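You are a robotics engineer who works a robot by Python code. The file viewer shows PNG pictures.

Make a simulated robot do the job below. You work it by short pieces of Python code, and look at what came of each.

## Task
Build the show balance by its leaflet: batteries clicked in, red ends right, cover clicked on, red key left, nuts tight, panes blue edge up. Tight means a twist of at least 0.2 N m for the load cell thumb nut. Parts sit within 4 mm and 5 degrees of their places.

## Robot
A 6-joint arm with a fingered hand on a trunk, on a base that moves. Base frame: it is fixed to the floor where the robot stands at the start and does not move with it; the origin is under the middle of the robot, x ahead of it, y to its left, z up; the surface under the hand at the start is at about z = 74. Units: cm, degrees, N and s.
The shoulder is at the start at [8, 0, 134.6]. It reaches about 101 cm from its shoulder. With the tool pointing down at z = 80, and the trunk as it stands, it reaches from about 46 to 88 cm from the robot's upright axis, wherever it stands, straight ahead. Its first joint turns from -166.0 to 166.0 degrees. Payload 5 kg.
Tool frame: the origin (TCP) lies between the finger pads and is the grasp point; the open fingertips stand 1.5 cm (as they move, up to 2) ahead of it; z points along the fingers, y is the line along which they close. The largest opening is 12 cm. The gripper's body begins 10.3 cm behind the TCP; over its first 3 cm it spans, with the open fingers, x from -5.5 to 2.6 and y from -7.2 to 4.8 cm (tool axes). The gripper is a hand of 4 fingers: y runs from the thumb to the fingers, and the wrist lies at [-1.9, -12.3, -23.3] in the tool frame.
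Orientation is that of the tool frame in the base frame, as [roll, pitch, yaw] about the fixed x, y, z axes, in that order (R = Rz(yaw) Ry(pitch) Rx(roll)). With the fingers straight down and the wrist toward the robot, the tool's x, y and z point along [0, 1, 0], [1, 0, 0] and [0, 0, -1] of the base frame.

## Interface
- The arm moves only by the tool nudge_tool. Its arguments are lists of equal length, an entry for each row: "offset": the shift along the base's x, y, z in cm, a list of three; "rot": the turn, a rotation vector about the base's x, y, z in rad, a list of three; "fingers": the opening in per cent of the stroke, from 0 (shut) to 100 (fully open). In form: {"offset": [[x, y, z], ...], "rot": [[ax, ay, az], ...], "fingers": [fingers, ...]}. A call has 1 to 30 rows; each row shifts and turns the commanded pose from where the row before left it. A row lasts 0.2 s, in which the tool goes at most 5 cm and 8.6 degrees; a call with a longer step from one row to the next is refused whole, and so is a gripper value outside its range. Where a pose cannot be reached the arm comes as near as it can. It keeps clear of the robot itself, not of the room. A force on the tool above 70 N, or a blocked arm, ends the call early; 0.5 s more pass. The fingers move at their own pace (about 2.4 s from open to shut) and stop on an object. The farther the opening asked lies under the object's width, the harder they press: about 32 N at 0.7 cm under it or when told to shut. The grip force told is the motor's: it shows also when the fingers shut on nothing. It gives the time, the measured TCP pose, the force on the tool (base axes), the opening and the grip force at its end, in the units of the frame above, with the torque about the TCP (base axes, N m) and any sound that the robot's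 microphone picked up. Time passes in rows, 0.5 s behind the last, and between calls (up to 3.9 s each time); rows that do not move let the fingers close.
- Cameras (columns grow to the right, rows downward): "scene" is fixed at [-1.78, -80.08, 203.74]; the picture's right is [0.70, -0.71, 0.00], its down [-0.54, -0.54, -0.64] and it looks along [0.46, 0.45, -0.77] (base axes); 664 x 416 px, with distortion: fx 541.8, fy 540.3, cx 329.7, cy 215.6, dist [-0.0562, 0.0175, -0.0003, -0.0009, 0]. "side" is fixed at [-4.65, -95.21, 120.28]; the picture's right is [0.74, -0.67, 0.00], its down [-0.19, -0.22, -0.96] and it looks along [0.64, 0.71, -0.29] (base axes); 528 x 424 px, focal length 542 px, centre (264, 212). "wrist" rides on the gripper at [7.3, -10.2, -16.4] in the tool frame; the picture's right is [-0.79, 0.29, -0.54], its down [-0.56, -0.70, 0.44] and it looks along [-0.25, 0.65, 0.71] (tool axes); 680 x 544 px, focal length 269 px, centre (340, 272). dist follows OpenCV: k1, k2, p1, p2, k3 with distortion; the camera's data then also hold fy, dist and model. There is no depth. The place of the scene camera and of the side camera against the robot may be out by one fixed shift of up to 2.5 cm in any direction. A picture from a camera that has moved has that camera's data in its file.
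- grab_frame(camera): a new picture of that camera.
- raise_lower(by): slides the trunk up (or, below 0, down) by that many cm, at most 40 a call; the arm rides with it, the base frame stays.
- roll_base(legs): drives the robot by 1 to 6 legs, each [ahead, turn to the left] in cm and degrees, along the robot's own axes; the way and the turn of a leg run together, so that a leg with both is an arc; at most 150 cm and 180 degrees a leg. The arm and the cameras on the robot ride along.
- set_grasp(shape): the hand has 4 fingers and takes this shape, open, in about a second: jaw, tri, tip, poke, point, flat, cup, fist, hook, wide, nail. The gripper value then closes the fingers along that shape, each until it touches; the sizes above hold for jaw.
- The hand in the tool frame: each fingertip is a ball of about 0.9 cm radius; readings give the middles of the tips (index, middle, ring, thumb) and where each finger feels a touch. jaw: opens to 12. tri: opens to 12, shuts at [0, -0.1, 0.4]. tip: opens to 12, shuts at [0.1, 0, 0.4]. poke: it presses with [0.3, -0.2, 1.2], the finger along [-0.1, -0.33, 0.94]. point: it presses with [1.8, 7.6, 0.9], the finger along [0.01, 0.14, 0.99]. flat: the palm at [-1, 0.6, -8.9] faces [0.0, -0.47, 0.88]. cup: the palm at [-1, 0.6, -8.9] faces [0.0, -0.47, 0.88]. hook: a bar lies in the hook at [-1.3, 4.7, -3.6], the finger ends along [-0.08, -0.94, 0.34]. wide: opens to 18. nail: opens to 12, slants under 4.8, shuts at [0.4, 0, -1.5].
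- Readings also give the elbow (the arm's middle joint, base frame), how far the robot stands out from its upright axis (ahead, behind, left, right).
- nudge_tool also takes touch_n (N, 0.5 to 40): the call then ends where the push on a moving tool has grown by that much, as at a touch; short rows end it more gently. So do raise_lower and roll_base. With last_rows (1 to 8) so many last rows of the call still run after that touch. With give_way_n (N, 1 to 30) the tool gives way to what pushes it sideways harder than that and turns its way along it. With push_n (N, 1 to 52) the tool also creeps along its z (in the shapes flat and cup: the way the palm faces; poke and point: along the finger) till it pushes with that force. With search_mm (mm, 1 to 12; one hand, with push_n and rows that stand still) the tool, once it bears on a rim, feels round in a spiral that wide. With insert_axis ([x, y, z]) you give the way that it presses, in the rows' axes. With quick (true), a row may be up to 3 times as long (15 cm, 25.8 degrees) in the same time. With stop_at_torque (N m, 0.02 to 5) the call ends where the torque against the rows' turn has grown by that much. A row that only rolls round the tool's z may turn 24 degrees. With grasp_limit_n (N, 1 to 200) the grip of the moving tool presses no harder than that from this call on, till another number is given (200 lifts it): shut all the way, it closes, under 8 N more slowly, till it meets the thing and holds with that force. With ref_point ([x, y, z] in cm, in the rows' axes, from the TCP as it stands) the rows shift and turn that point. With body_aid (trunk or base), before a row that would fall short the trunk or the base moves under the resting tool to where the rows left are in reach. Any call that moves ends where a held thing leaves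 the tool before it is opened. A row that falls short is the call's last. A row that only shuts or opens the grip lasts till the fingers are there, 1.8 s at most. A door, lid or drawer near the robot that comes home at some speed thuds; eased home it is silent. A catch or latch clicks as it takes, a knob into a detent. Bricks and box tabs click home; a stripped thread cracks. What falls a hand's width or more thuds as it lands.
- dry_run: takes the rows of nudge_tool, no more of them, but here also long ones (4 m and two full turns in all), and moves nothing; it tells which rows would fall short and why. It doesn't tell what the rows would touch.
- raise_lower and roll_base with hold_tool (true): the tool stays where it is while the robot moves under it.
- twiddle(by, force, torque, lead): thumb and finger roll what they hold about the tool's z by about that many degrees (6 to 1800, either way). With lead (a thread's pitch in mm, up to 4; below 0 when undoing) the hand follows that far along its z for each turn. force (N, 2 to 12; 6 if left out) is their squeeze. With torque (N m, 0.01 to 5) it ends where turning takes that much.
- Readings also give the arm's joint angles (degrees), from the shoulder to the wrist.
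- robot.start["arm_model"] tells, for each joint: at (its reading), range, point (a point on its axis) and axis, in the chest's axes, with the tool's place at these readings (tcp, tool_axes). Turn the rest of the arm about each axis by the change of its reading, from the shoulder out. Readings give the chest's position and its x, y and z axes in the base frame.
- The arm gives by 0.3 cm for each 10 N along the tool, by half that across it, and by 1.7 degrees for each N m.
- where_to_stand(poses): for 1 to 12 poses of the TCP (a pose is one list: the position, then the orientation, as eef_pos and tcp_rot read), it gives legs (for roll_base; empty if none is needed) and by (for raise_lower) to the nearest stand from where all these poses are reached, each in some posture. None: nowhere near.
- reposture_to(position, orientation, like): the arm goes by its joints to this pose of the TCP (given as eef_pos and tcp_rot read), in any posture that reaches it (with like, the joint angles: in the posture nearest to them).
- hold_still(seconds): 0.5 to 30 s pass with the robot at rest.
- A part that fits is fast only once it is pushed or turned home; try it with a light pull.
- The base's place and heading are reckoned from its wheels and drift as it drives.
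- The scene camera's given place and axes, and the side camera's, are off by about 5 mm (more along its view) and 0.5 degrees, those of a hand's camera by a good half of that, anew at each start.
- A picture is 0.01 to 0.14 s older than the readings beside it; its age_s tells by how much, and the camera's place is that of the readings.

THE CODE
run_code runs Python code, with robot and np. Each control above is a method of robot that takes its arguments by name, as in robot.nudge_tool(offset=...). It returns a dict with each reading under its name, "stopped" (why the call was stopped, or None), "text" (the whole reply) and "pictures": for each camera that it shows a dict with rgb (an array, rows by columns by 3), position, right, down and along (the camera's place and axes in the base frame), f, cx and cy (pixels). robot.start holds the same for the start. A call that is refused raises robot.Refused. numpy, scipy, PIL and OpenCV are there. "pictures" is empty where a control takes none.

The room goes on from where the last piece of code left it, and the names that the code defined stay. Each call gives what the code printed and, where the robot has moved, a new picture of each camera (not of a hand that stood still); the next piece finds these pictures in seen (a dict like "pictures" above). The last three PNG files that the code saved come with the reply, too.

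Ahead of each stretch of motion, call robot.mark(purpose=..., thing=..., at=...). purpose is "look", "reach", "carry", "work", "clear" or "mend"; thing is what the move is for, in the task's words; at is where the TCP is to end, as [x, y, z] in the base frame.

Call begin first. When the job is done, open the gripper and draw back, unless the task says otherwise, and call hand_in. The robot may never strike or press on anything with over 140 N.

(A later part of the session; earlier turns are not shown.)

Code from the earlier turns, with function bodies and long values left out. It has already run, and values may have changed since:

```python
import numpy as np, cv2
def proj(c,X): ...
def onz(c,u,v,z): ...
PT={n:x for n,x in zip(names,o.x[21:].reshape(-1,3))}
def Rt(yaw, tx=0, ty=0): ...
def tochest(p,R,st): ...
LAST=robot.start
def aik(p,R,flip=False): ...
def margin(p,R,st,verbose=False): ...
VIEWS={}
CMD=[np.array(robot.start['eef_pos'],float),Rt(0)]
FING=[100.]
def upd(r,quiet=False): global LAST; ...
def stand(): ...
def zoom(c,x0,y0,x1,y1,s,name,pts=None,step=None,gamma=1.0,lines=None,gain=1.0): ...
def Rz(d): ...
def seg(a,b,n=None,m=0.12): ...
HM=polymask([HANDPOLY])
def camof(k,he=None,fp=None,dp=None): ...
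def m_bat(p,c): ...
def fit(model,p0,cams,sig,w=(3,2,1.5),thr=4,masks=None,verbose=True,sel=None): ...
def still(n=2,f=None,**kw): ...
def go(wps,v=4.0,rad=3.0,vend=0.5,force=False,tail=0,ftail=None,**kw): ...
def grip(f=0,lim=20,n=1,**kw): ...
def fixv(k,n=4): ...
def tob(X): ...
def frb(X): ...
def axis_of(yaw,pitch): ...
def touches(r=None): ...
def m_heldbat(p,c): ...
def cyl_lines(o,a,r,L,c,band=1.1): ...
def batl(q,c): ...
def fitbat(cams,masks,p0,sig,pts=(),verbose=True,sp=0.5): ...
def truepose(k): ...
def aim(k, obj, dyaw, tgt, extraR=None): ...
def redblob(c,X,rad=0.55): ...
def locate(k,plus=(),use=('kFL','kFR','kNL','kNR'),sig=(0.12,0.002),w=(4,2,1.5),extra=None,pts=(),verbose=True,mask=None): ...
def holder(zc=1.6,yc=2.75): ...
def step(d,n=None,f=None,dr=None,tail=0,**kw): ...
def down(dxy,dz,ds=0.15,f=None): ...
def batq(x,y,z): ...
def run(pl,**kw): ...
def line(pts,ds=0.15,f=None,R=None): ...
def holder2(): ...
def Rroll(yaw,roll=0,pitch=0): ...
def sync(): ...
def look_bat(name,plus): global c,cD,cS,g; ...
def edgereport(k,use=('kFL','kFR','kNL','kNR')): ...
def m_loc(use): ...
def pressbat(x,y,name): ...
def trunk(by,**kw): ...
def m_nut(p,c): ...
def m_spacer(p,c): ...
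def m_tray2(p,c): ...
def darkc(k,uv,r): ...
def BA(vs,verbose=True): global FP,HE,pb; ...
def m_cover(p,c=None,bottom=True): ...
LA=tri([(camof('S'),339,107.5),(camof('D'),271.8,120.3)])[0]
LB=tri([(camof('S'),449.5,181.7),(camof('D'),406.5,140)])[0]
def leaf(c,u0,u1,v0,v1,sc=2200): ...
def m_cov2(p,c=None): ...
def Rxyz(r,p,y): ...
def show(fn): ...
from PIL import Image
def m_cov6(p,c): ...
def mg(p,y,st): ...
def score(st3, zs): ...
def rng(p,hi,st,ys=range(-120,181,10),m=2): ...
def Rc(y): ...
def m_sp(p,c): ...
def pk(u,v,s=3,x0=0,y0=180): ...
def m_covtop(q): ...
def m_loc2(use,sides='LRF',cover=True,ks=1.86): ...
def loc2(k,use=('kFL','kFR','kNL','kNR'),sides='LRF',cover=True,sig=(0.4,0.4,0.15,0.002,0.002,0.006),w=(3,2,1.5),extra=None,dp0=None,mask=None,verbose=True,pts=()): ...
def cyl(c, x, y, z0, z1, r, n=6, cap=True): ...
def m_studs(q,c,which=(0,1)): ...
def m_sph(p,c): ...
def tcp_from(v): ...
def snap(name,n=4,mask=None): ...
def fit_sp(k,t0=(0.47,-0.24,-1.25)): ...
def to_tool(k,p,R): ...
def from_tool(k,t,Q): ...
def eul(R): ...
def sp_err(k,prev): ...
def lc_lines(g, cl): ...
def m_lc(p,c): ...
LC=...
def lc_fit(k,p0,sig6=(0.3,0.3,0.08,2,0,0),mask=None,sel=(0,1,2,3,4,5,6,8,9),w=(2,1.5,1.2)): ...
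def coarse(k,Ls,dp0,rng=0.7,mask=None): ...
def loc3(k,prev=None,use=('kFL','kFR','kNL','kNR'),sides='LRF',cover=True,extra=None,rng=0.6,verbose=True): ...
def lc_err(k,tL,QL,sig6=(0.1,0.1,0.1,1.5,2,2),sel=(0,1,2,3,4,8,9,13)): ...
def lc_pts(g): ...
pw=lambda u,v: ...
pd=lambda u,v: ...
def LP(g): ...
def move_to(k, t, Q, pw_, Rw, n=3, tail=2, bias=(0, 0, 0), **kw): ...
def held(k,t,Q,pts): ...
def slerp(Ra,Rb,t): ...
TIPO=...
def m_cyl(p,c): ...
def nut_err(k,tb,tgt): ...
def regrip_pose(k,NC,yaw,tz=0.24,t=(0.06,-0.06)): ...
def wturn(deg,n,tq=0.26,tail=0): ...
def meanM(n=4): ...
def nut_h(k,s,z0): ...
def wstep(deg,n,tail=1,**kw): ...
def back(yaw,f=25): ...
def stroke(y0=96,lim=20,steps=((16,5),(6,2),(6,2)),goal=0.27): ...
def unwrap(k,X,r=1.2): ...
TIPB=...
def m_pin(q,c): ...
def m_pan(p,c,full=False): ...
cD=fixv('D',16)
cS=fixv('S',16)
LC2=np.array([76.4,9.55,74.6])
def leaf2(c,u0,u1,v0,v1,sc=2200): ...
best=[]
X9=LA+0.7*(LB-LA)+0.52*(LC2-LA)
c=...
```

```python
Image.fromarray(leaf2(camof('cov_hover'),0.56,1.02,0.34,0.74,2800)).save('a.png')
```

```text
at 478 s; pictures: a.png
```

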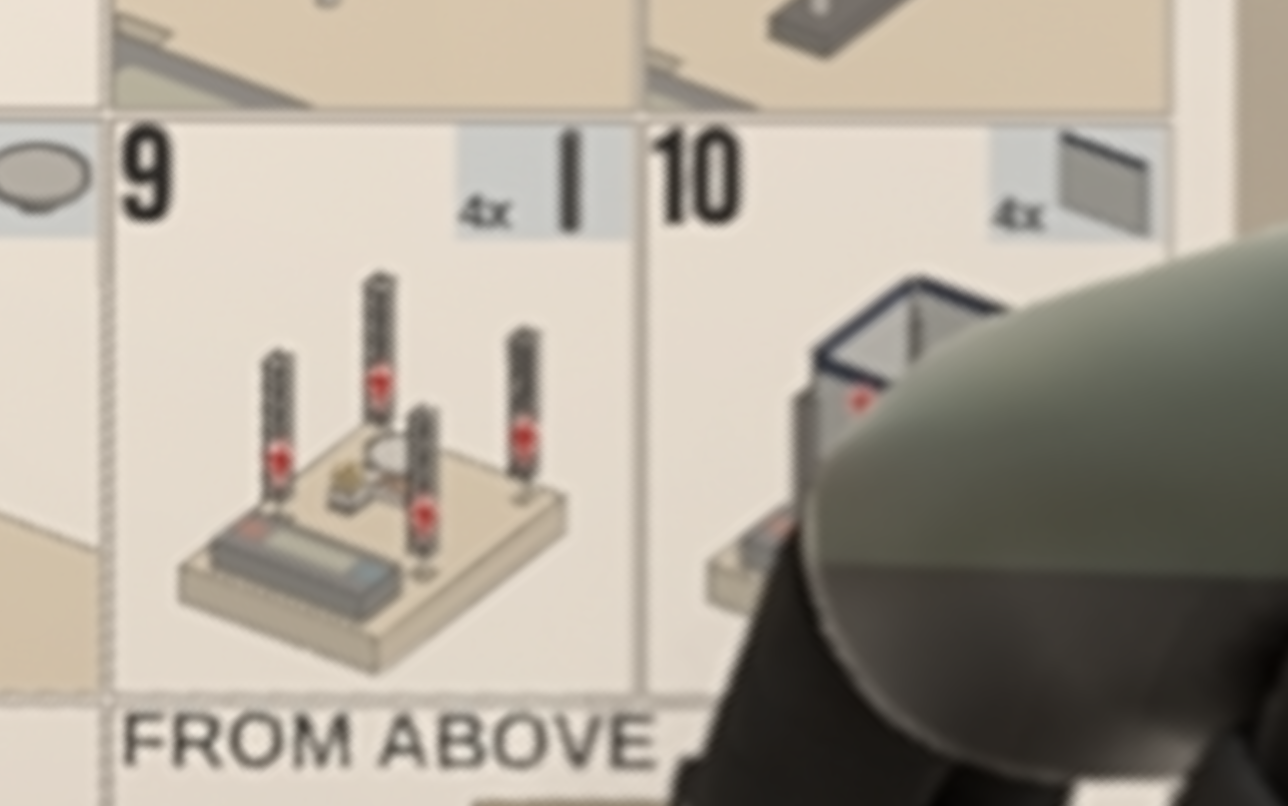

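```python
OFF=np.array([0.37,-0.22,-0.07])  # world - odom near the balance
def od(b): return frb(b)-OFF
tasks={
'pNL':([57.3,-37,0],-1.5,(85,88,93)),'pNR':([57,-43,0],-1.5,(85,88,93)),'pFL':([65.3,-37.3,0],-1.5,(85,88,93)),'pFR':([65,-43.3,0],-1.5,(85,88,93)),
'kFL':(od([7,7,0]),-2.9,(86.5,90,96)),'kFR':(od([7,-7,0]),-2.9,(86.5,90,96)),'kNL':(od([-7,7,0]),-2.9,(86.5,90,96)),'kNR':(od([-7,-7,0]),-2.9,(86.5,90,96)),
'pn1':([54.6,-56.1,0],-1.5,(83.5,88,97)),'pn4':([66.6,-56.6,0],-1.5,(83.5,88,97)),
'F':(od([7,0,0]),-2.9,(87,94,101)),'N':(od([-7,0,0]),-2.9,(87,94,101)),
'L+':(od([0,7,0]),87.1,(87,94,101)),'R+':(od([0,-7,0]),87.1,(87,94,101)),'L-':(od([0,7,0]),-92.9,(87,94,101)),'R-':(od([0,-7,0]),-92.9,(87,94,101)),
'lid':([44.3,-20.6,0],0,(76.5,79,83)),'lidp':(od([0,0,0]),-1.5,(91.5,96))}
print('            '+' '.join(f'{k:>5}' for k in tasks))
for st in [(17.7,0,0.7,137),(17.7,0,0.7,142),(17.7,0,0.7,147),(21,0,0.7,137),(21,0,0.7,142),(21,0,0.7,147),(24,0,0.7,137),(24,0,0.7,142),(24,0,0.7,147),(27,0,0.7,142),(27,0,0.7,147)]:
    print(f'{st[0]:5} {st[3]:5} '+' '.join(f'{min(margin(np.array([p[0],p[1],z]),Rt(y),st) for z in zs):5.1f}' for p,y,zs in tasks.values()))
print(LAST['text'])
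```

```text
pNL   pNR   pFL   pFR   kFL   kFR   kNL   kNR   pn1   pn4     F     N    L+    R+    L-    R-   lid  lidp
 17.7   137   7.6   9.0  13.6  15.3   4.9  24.7  20.5  16.7  10.3   8.0  16.2  11.7   2.8   8.2 -20.0 -20.0   7.5  25.1
 17.7   142  14.4  15.3  20.3  21.6  -1.1  18.0  26.8  23.8  13.8   1.3   9.9  18.1 -20.0   9.7 -20.0 -20.0   7.5  31.6
 17.7   147  20.9  21.8  27.2  27.3 -20.0  10.6  19.5  31.1   5.9 -20.0   2.8  24.8 -20.0   2.6 -20.0 -20.0   7.5  25.2
   21   137   5.2   6.6  11.2  12.7  12.5  26.4  17.4  14.2   7.9  11.8  22.7   8.7  11.3   4.9 -20.0 -16.0  10.3  21.8
   21   142  11.9  12.8  17.9  19.0   6.2  26.0  23.7  21.5  13.3   4.9  17.7  15.3   5.2  10.0 -20.0 -10.9  10.2  28.4
   21   147  18.7  19.3  24.7  25.5  -0.9  18.3  25.6  28.9   7.9 -20.0  10.3  22.1  -1.8  11.0 -20.0 -20.0  10.3  32.5
   24   137   3.0   4.4   8.9  10.4  19.2  23.3  14.7  12.0   5.8  14.8  19.2   6.2  13.8   2.4 -20.0 -20.2   6.0  19.0
   24   142   9.7  10.6  15.7  16.7  12.8  30.1  21.1  19.6  11.2   7.9  24.5  12.9  12.5   7.6 -20.0 -15.3  13.1  25.7
   24   147  16.4  17.0  22.3  23.2   5.5  25.1  27.8  27.2   9.4   0.1  16.9  19.8   5.3  13.1 -20.0  -9.6  13.2  32.7
   27   142   7.3   8.3  13.5  14.4  19.1  27.4  18.7  17.8   9.2  10.5  22.3  10.6  16.7   5.4 -20.0 -19.1   8.5  23.3
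   27   147  14.0  14.7  20.1  20.9  11.6  31.7  25.4  22.8  10.5   2.7  23.3  17.6  12.3  11.1 -20.0 -13.6  15.2  30.3
time_s: 477.7
eef_pos: [87.33, 31.43, 83.22]
tcp_rot: [-179.8, -0.1, 89.9]
force: [-0.2, -0.3, 1.6]
moment: [-0.02, -0.01, 0.0]
grip_width: 4.94
grasp_force: 8.6
shape: tri
fingertips: [[1.2, 3.36, 0.48], [-1.03, 3.28, 0.5], [-3.36, -0.47, -7.68], [0.05, -3.75, 0.27]]
touch: [[0.96, 2.58, 0.47], [-0.79, 2.7, 0.56], -, [0.03, -3.06, 0.3]]
joint angles: [-30.4, 29.5, 0.0, 72.2, -19.1, -70.0, 32.5]
elbow: [45.56, 12.18, 103.47]
joints allow a turn about the tool's z of: [60.0, -100.0]
trunk travel left (down, up): [-64.9, 19.1]
robot x, y, heading: [17.47, 0.54, 0.7]
stands out: [77.5, 29.6, 40.1, 33.8]
chest position: [17.68, 0.02, 136.99]
chest axes: [[1.0, 0.0087, 0.0002], [-0.0087, 1.0, 0.0], [-0.0002, 0.0, 1.0]]
stopped in row 4: the force on the tool changed by as much as was asked; the commanded pose now lies on the row's line, as far along as the tool got
at 478 s; pictures: none, as the robot has not moved
```

```python
robot.mark(purpose='clear',thing='pan',at=[87.3,31.4,87.5])
p0=CMD[0].copy()+[0,0,0.08]
pl=[(p0,CMD[1],50),(p0,CMD[1],58),(p0+[0,0,0.3],CMD[1],62),(p0+[0,0,1.2],CMD[1],66),(p0+[0,0,2.6],CMD[1],70),(p0+[0,0,4.4],CMD[1],74)]
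r=run(pl)
snap('pan_done',mask=TIPO); loc3('pan_done','pan_in2',use=('kFL','kNL','kNR'),rng=0.4)
c=camof('pan_done')
q=fit(m_pan,np.r_[frb([0.03,-0.03,5.2]),0,0,2.9,0.56],[c],[0.3,0.3,0.0,2,2,0.0,0.0],w=(2.5,1.5,1.2),sel=[[0,1,2]])
print(tob(q[:3]))
zoom(c,230,270,380,410,6,'a.png',lines=m_pan(q,c),gamma=0.8)
cD=fixv('D',12)
zoom(cD,188,160,232,195,20,'b.png',gamma=0.9)
st=stand()
for p in [(78,22,90),(66,0,92),(65.3,-20,92),(65.3,-37.3,92),(65.3,-37.3,85),(57,-43,85),(54.6,-56,83.5)]:
    a=aik(*tochest(np.array(p,float),Rt(-1.5),st)); print(p,a[0].round(0),(a[1]+[st[0],st[1],st[3]]).round(1))
```

```text
t 480.6 pos [87.25, 31.43, 87.65] yaw -0.1 z [-0.003  0.002 -1.   ] F [0.0, 0.9, 0.4] M [-0.03, 0.01, -0.01] w 8.78 g 0.1 stop None
   >> joints allow a turn about the tool's z of: [70.0, -100.0]
   cmd [87.33 31.48 87.7 ] err [-0.08 -0.05 -0.05]
loc pan_done [ 0.315 -0.079 -0.069] [-0.25 -0.08 -0.29] sd [0.015 0.015 0.016] n 177 med 0.17
fit [87.601 31.366 83.195  0.826 -0.916  2.9    0.56 ] sd [0.009 0.011 0.    0.599 0.527 0.    0.   ] n [53] med [0.19]
[ 0.1132826  -0.04567378  5.2       ]
(78, 22, 90) [-26.  14.   0. 108. -17. -89.  24.] [38.2  6.2 98.5]
(66, 0, 92) [  4.  -6.   0. 136.   1. -94.  -2.] [25.4  0.1 96.1]
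(65.3, -20, 92) [ 39.   3.   0. 126.  21. -98. -28.] [30.5 -3.9 96.6]
(65.3, -37.3, 92) [ 56.  19.   0. 104.  29. -98. -43.] [ 35.3 -14.1  99.9]
(65.3, -37.3, 85) [ 56.  16.   0.  97.  29. -89. -48.] [ 34.  -12.2  98.9]
(57, -43, 85) [ 68.  17.   0.  95.  33. -94. -58.] [ 31.6 -14.4  99.2]
(54.6, -56, 83.5) [ 75.  34.   0.  65.  35. -87. -71.] [ 32.5 -25.  105.4]
at 481 s; pictures: scene, wrist, side, a.png, b.png
```

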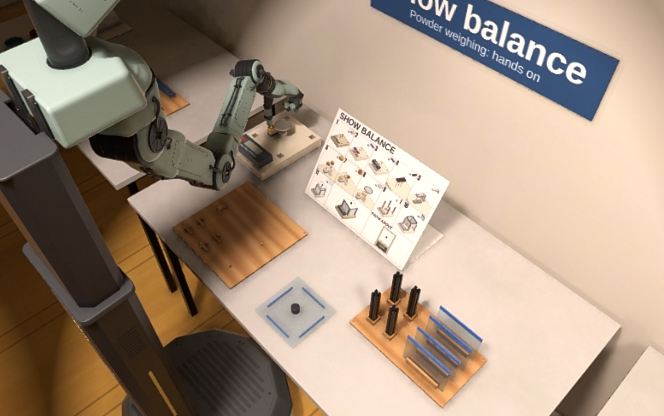

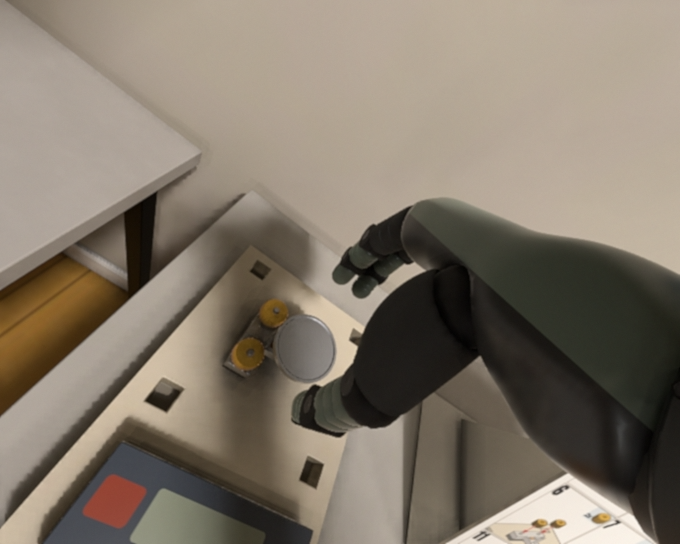

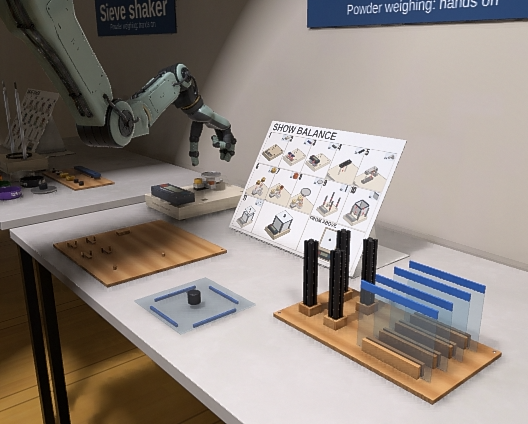

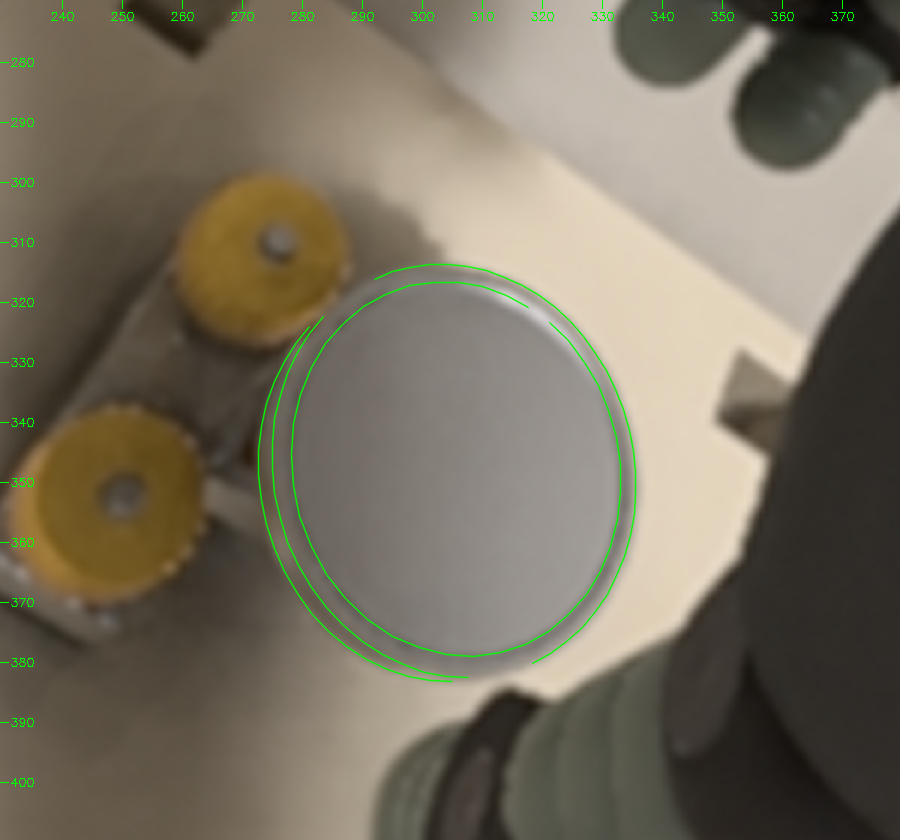

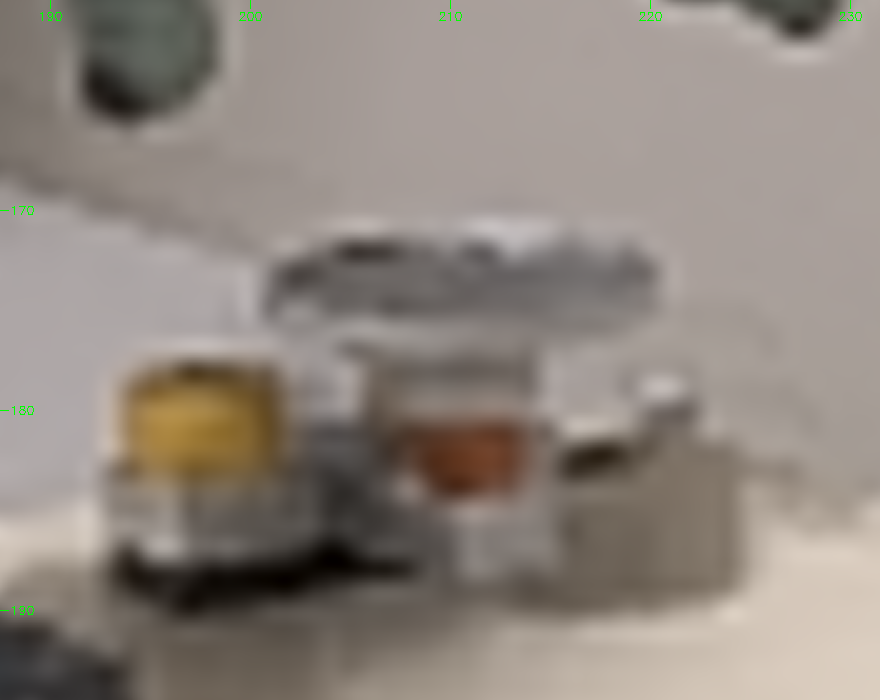

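```python
robot.mark(purpose='reach',thing='first post',at=[65.2,-37.3,85.0])
r=upd(robot.set_grasp(shape='tip')); FING[0]=100
r=go([(np.array([72,17,92.0]),Rt(-1),70),(np.array([66,-20,93.0]),Rt(-1.5),45),(np.array([65.2,-37.3,91.5]),Rt(-1.5),40)],v=4.8,rad=8,tail=2)
print(r['fingertips'])
snap('p1_hover',mask=TIPB); c=camof('p1_hover')
zoom(c,200,270,500,544,3.5,'a.png',gamma=0.6)
```

```text
t 481.5 pos [87.24, 31.43, 87.63] yaw -0.1 z [-0.003  0.002 -1.   ] F [-0.1, 0.0, 0.9] M [0.0, 0.01, 0.0] w 11.75 g 0.0 stop None
rows 22 min margin 13.5 at 10; every row is in reach
t 486.0 pos [65.14, -37.14, 91.5] yaw -1.4 z [-0.002  0.002 -1.   ] F [0.1, 0.4, -0.3] M [0.03, -0.03, -0.04] w 4.92 g 0.0 stop None
   >> mean force: [0.24, -0.08, -0.36]
   >> joints allow a turn about the tool's z of: [120.0, -40.0]
   cmd [ 65.2 -37.3  91.5] err [-0.06  0.16  0.  ]
[[-0.01, 3.42, 0.51], [-1.23, -0.51, -5.58], [-3.33, -0.83, -6.43], [-0.04, -3.4, 0.26]]
at 486 s; pictures: scene, wrist, side, a.png
```

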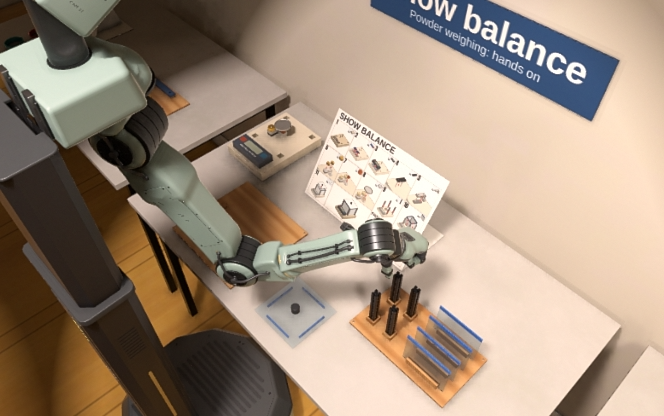

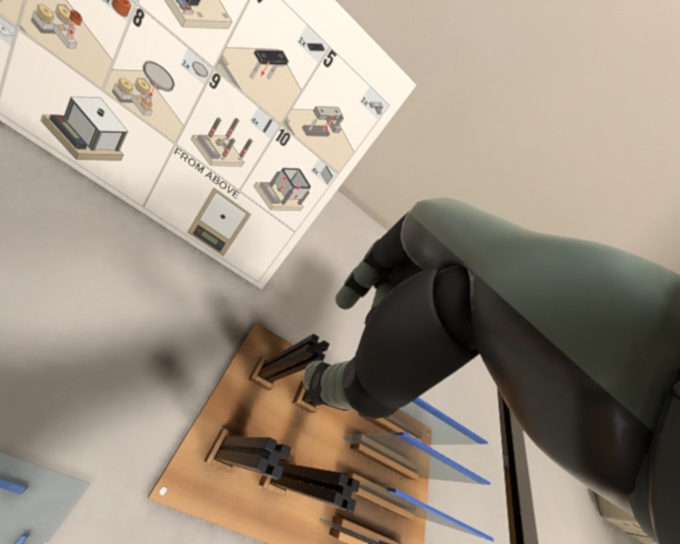

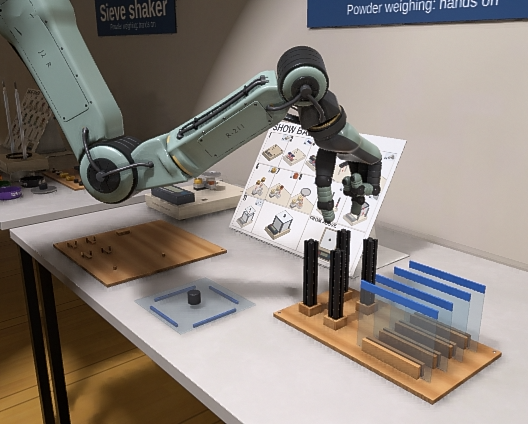

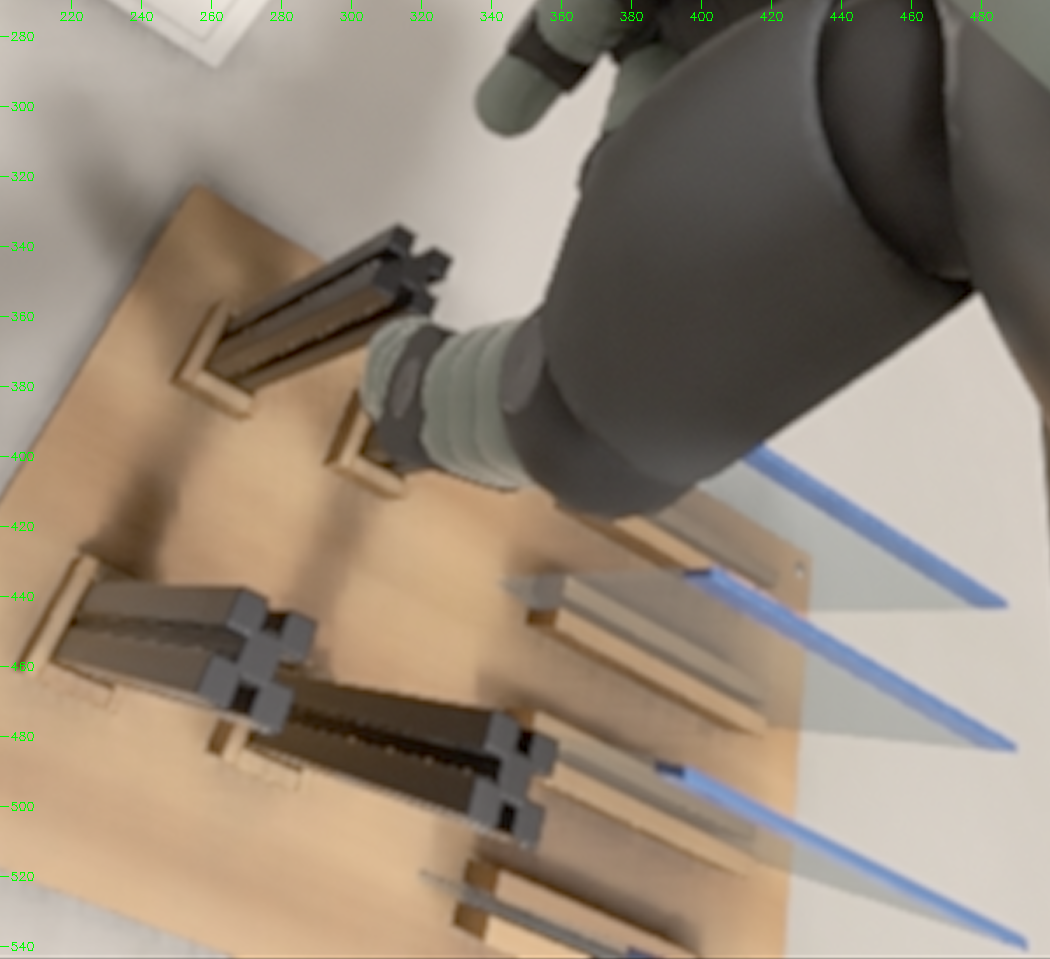

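```python
PW=[2.0,0.55,0.5,11.0]  # width, groove width, groove depth, visible length
def m_post(p,c,L=None,top=True,l0=0.5,W=None):
    x,y,z,rx,ry,yaw=p[:6]; w,g,d=(p[6:9] if len(p)>6 else PW[:3]); L=PW[3] if L is None else L
    R=Rxyz(rx,ry,yaw); cl=(c['position']-[x,y,z])@R; h=w/2; Ls=[]
    n=max(int((L-l0)/0.7),4)
    V=lambda a,b: np.linspace([a,b,-l0],[a,b,-L],n)
    sx=np.sign(cl[0]); sy=np.sign(cl[1])
    # two silhouette edges, the near corner, the far lips of the two visible grooves, their near lips
    e1=(sx*h,-sy*h) if abs(cl[0])>h else (-sx*h,sy*h)
    Ls+=[V(sx*h,-sy*h),V(-sx*h,sy*h),V(sx*h,sy*h),V(sx*h,sy*g/2),V(sx*g/2,sy*h),V(sx*h,-sy*g/2),V(-sx*g/2,sy*h)]
    if top:
        for k in range(4):
            Q=Rz(90*k)
            for a,b in (((h,g/2),(h,h)),((h,h),(g/2,h)),((g/2,h),(g/2,h-d)),((h-d,g/2),(h,g/2))):
                Ls.append(seg([*a,0],[*b,0],3,0.25)@Q.T)
    return [l@R.T+[x,y,z] for l in Ls]
c=camof('p1_hover'); cD=fixv('D',8); cS=fixv('S',8)
obs={'NL':(273.0,458.5),'NR':(346.0,491.0),'FL':(316.5,348.0)}
for n,uv in obs.items(): print(n,onz(c,*uv,88.1).round(2), PT['post'+n])
Ls=[]
P0s={n:np.r_[onz(c,*uv,88.1),0,0,-1.5,2.0,0.55,0.5] for n,uv in obs.items()}
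for n in P0s: Ls+=m_post(P0s[n],c)
zoom(c,200,320,380,520,5.5,'a.png',gamma=0.5,lines=Ls)
```

```text
NL [ 56.97 -37.38  88.1 ] [ 57.33634954 -36.92167461  88.13805229]
NR [ 56.83 -43.28  88.1 ] [ 57.0052871  -42.9887765   88.21413395]
FL [ 64.86 -37.62  88.1 ] [ 65.30894562 -37.31314233  88.1848959 ]
at 486 s; pictures: a.png
```

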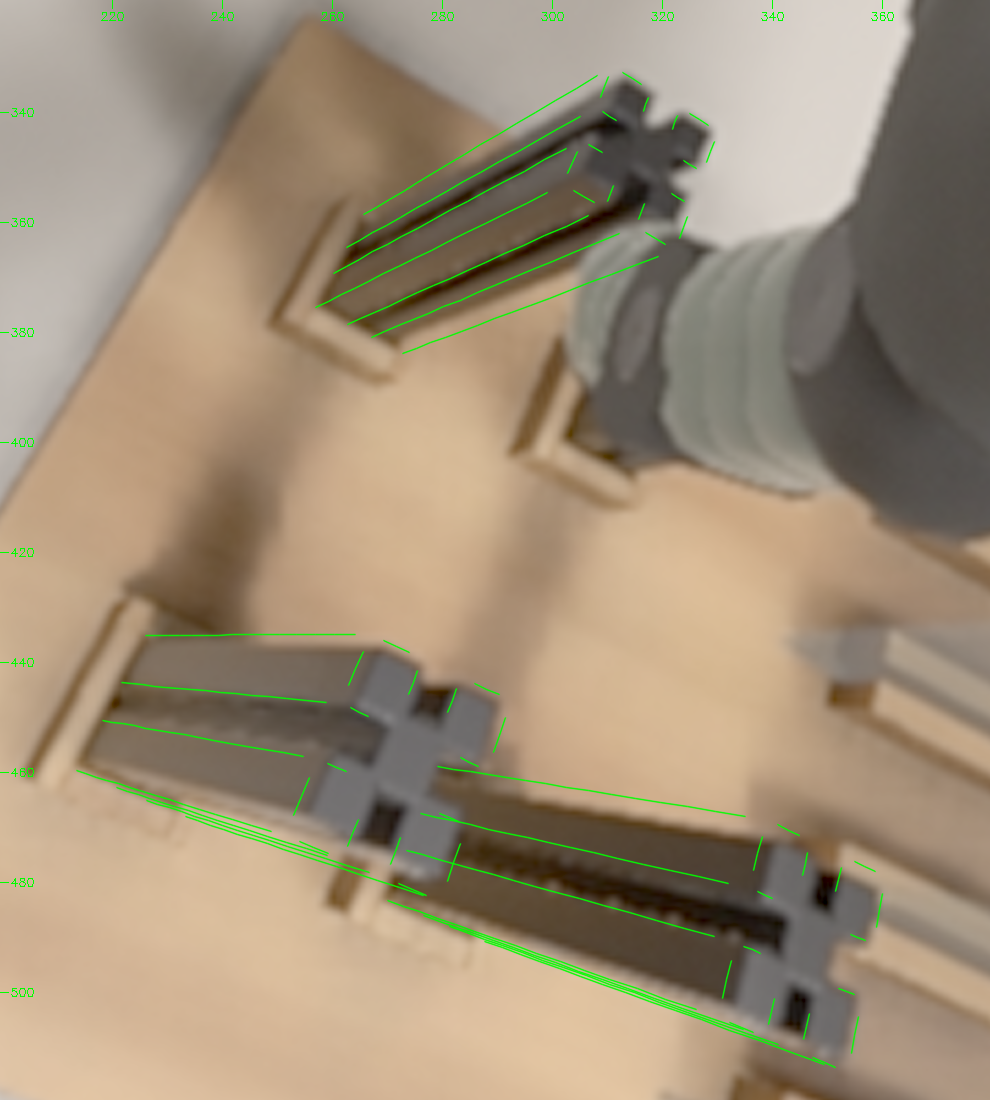

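```python
PF={}
top_ids=list(range(7,23))
for n in ('NL','NR','FL'):
    p0=P0s[n].copy(); p0[6:]=[1.8,0.48,0.5]
    ids=([0,1] if n=='FL' else [0,3,4,5,6][:1])+top_ids
    PF[n]=fit(m_post,p0,[c],[0.3,0.3,0,1,1,3,0.15,0.1,0.1],w=(2.5,1.5,1.2),masks=[TIPB if n=='FL' else None],sel=[ids])
Ls=[]
for n in PF: Ls+=m_post(PF[n],c)
zoom(c,200,320,380,520,5.5,'a.png',gamma=0.5,lines=Ls)
Ls=[]
for n in PF: Ls+=m_post(PF[n],cD)[:2]+m_post(PF[n],cD)[7:]
zoom(cD,290,200,390,330,8,'b.png',gamma=0.55,lines=Ls)
```

```text
fit [ 5.7010e+01 -3.7424e+01  8.8100e+01  5.2310e+00 -6.7000e-02 -2.3460e+00
  1.8080e+00  4.4500e-01  5.0000e-01] sd [0.005 0.008 0.    1.619 0.156 0.399 0.015 0.012 0.1  ] n [55] med [0.2]
fit [ 56.809 -43.365  88.1    -0.919  -0.138  -0.75    1.696   0.399   0.502] sd [0.006 0.008 0.    0.987 0.158 0.43  0.014 0.013 0.1  ] n [61] med [0.22]
fit [ 64.981 -37.657  88.1     0.276   0.667  -2.077   1.679   0.38    0.498] sd [0.014 0.014 0.    0.465 0.631 0.952 0.014 0.032 0.1  ] n [49] med [0.11]
at 486 s; pictures: a.png, b.png
```

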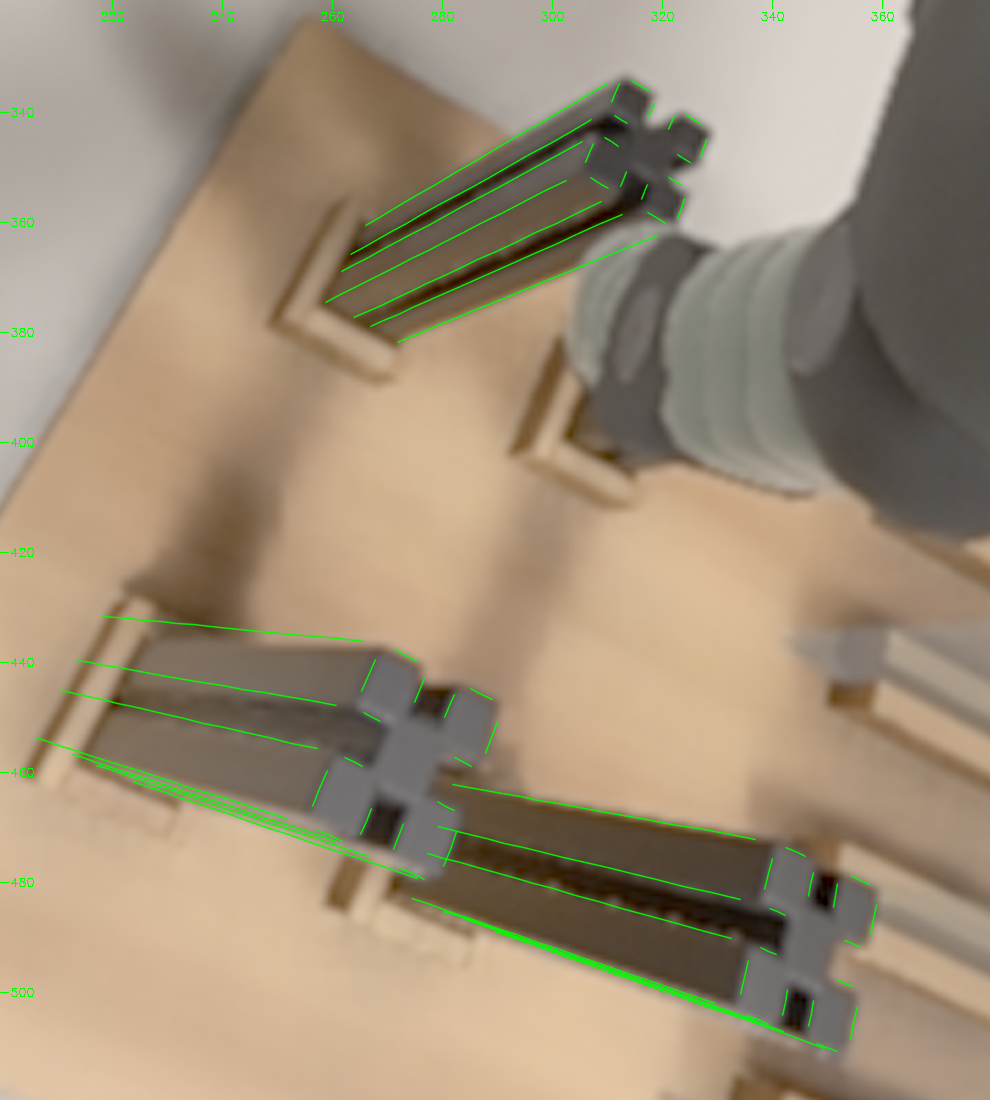

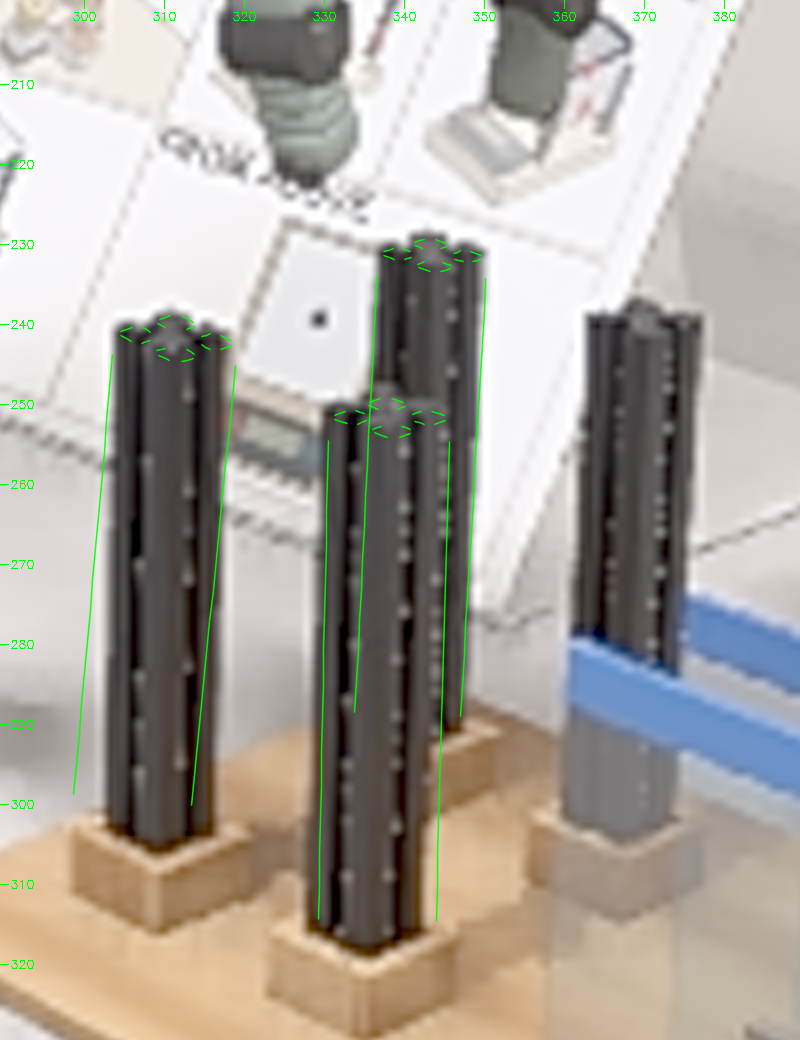

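```python
PW[:3]=[1.71,0.42,0.5]
def fitpost(k,p0,mask=TIPB,ids=None,sig=(0.3,0.3,0,0,0,2),L=None,w=(2.5,1.5,1.2),verbose=True):
    c=camof(k); ids=[0,1]+top_ids if ids is None else ids
    return fit(lambda p,c:m_post(p,c,L),np.array(p0,float)[:6],[c],sig,w=w,masks=[mask],sel=[ids],verbose=verbose)
q=fitpost('p1_hover',[64.98,-37.66,88.05,0,0,-1.7])
pT=truepose('p1_hover')[0]; tgt=np.r_[q[:2],85.1]-Rt(-1.7)@[0.05,-0.05,0]; d=tgt-pT; print(pT,d)
p0=CMD[0].copy(); Rn=Rt(-1.8)
pl=[(p0+[d[0]*0.6,d[1]*0.6,d[2]*0.1],Rn,36),(p0+[d[0],d[1],d[2]*0.3],Rn,32),(p0+[d[0],d[1],d[2]*0.55],Rn,30),(p0+[d[0],d[1],d[2]*0.78],Rn,28),(p0+[d[0],d[1],d[2]*0.93],Rn,28),(p0+d,Rn,28),(p0+d,Rn,28)]
r=run(pl,touch_n=4)
print(r['fingertips'])
snap('p1_low',mask=TIPB); c=camof('p1_low')
q=fitpost('p1_low',q)
print(to_tool('p1_low',q[:3],np.eye(3))[0])
zoom(c,240,280,400,420,6,'a.png',gamma=0.55,lines=m_post(q,c))
```

```text
fit [ 64.986 -37.69   88.05    0.      0.     -2.026] sd [0.011 0.011 0.    0.    0.    0.849] n [47] med [0.13]
[ 65.16921323 -37.30794849  91.40464276] [-0.13507558 -0.43367487 -6.30464276]
t 488.9 pos [65.11, -37.66, 85.19] yaw -1.9 z [-0.002  0.    -1.   ] F [0.6, 0.4, 0.0] M [-0.04, 0.03, 0.03] w 3.34 g 0.0 stop None
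   >> joints allow a turn about the tool's z of: [130.0, -60.0]
   cmd [ 65.06 -37.73  85.2 ] err [ 0.05  0.07 -0.01]
[[0.08, 2.67, 0.53], [-1.23, -0.51, -5.58], [-3.24, -0.9, -6.47], [0.03, -2.72, 0.26]]
fit [ 65.138 -37.724  88.05    0.      0.     -3.254] sd [0.023 0.023 0.    0.    0.    1.65 ] n [21] med [0.15]
[-0.02343215  0.09914618 -2.81458729]
at 489 s; pictures: scene, wrist, side, a.png
```

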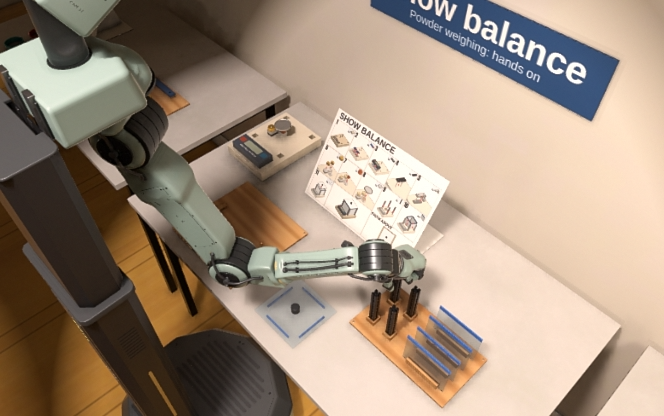

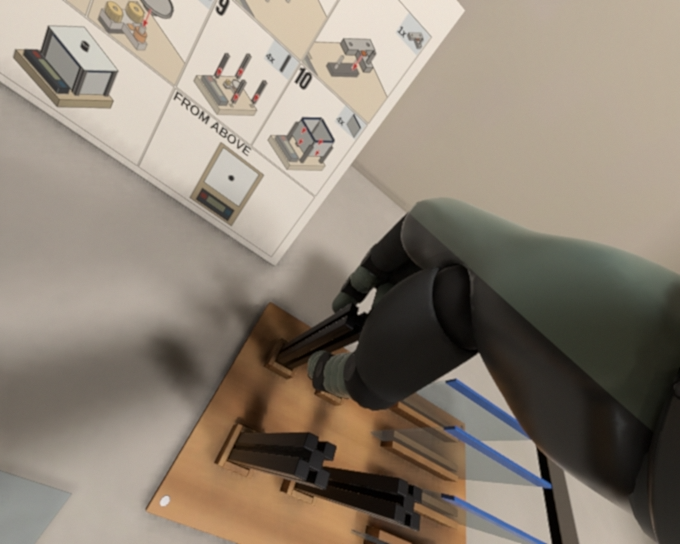

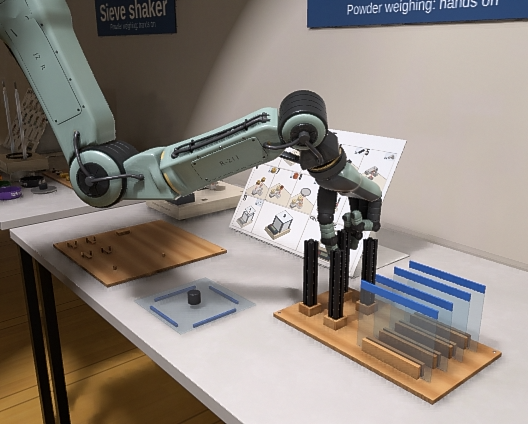

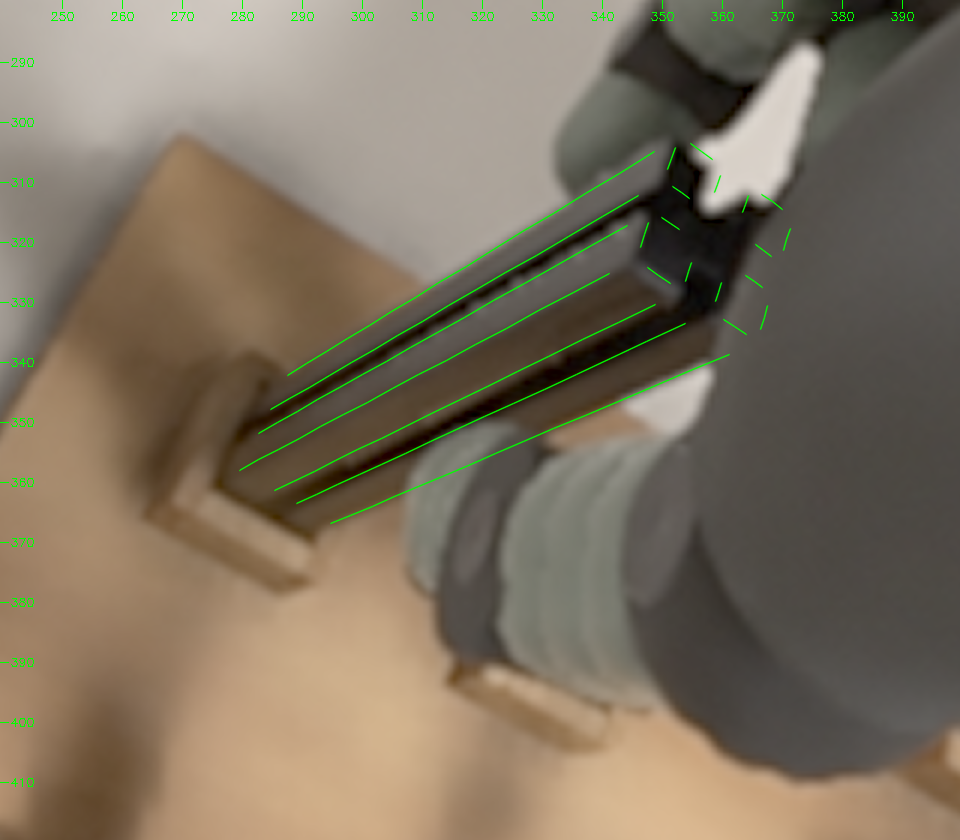

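```python
r=grip(0,12,1); r=still(1); print(r['fingertips'])
snap('p1_grip',mask=TIPB)
robot.mark(purpose='carry',thing='first post into the far left socket',at=[94.45,38.3,86.5])
p0=CMD[0].copy()
r=run([(p0+[0,0,z],CMD[1],0) for z in (0.3,0.8,1.5,2.3,3.2,4.0,4.5)],touch_n=6)
print(r['fingertips'])
snap('p1_lift',mask=TIPB); c=camof('p1_lift')
zoom(c,240,280,400,420,6,'a.png',gamma=0.55)
cD=fixv('D',8); zoom(cD,290,190,390,320,8,'b.png',gamma=0.55)
```

```text
t 490.2 pos [65.13, -37.66, 85.17] yaw -1.9 z [-0.002  0.    -1.   ] F [0.7, 0.3, 0.4] M [0.03, -0.05, -0.01] w 1.12 g 11.6 stop None
   >> mean force: [0.07, 0.05, 0.17]
   >> touch: [[0.24, 0.34, 0.46], -, -, [-0.02, -0.97, -0.02]]
   >> joints allow a turn about the tool's z of: [130.0, -60.0]
[[0.2, 1.03, 0.51], [-1.07, -0.5, -5.91], [-3.28, -0.78, -7.02], [0.04, -1.7, 0.35]]
t 490.9 pos [65.12, -37.66, 85.15] yaw -1.9 z [-0.002  0.    -1.   ] F [-0.3, 0.1, -0.2] M [0.0, -0.03, 0.01] w 0.86 g 12.3 stop None
   >> mean force: [0.2, -0.37, -0.18]
   >> touch: [[0.28, 0.21, 0.41], -, -, [-0.04, -0.85, 0.06]]
   >> joints allow a turn about the tool's z of: [130.0, -60.0]
[[0.35, 0.79, 0.4], [-1.12, -0.43, -6.67], [-3.31, -0.73, -7.52], [0.01, -1.39, 0.32]]
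t 493.2 pos [64.93, -37.78, 89.66] yaw -1.9 z [-0.    -0.002 -1.   ] F [-0.2, -0.5, -0.7] M [-0.01, 0.01, -0.01] w 0.69 g 11.8 stop None
   >> touch: [[0.27, 0.27, 0.38], -, -, [-0.06, -0.8, 0.08]]
   >> joints allow a turn about the tool's z of: [120.0, -50.0]
   cmd [ 65.06 -37.73  89.7 ] err [-0.13 -0.05 -0.04]
[[0.35, 0.79, 0.4], [-1.12, -0.28, -6.87], [-3.29, -0.5, -7.77], [0.01, -1.39, 0.32]]
at 493 s; pictures: scene, wrist, side, a.png, b.png
```

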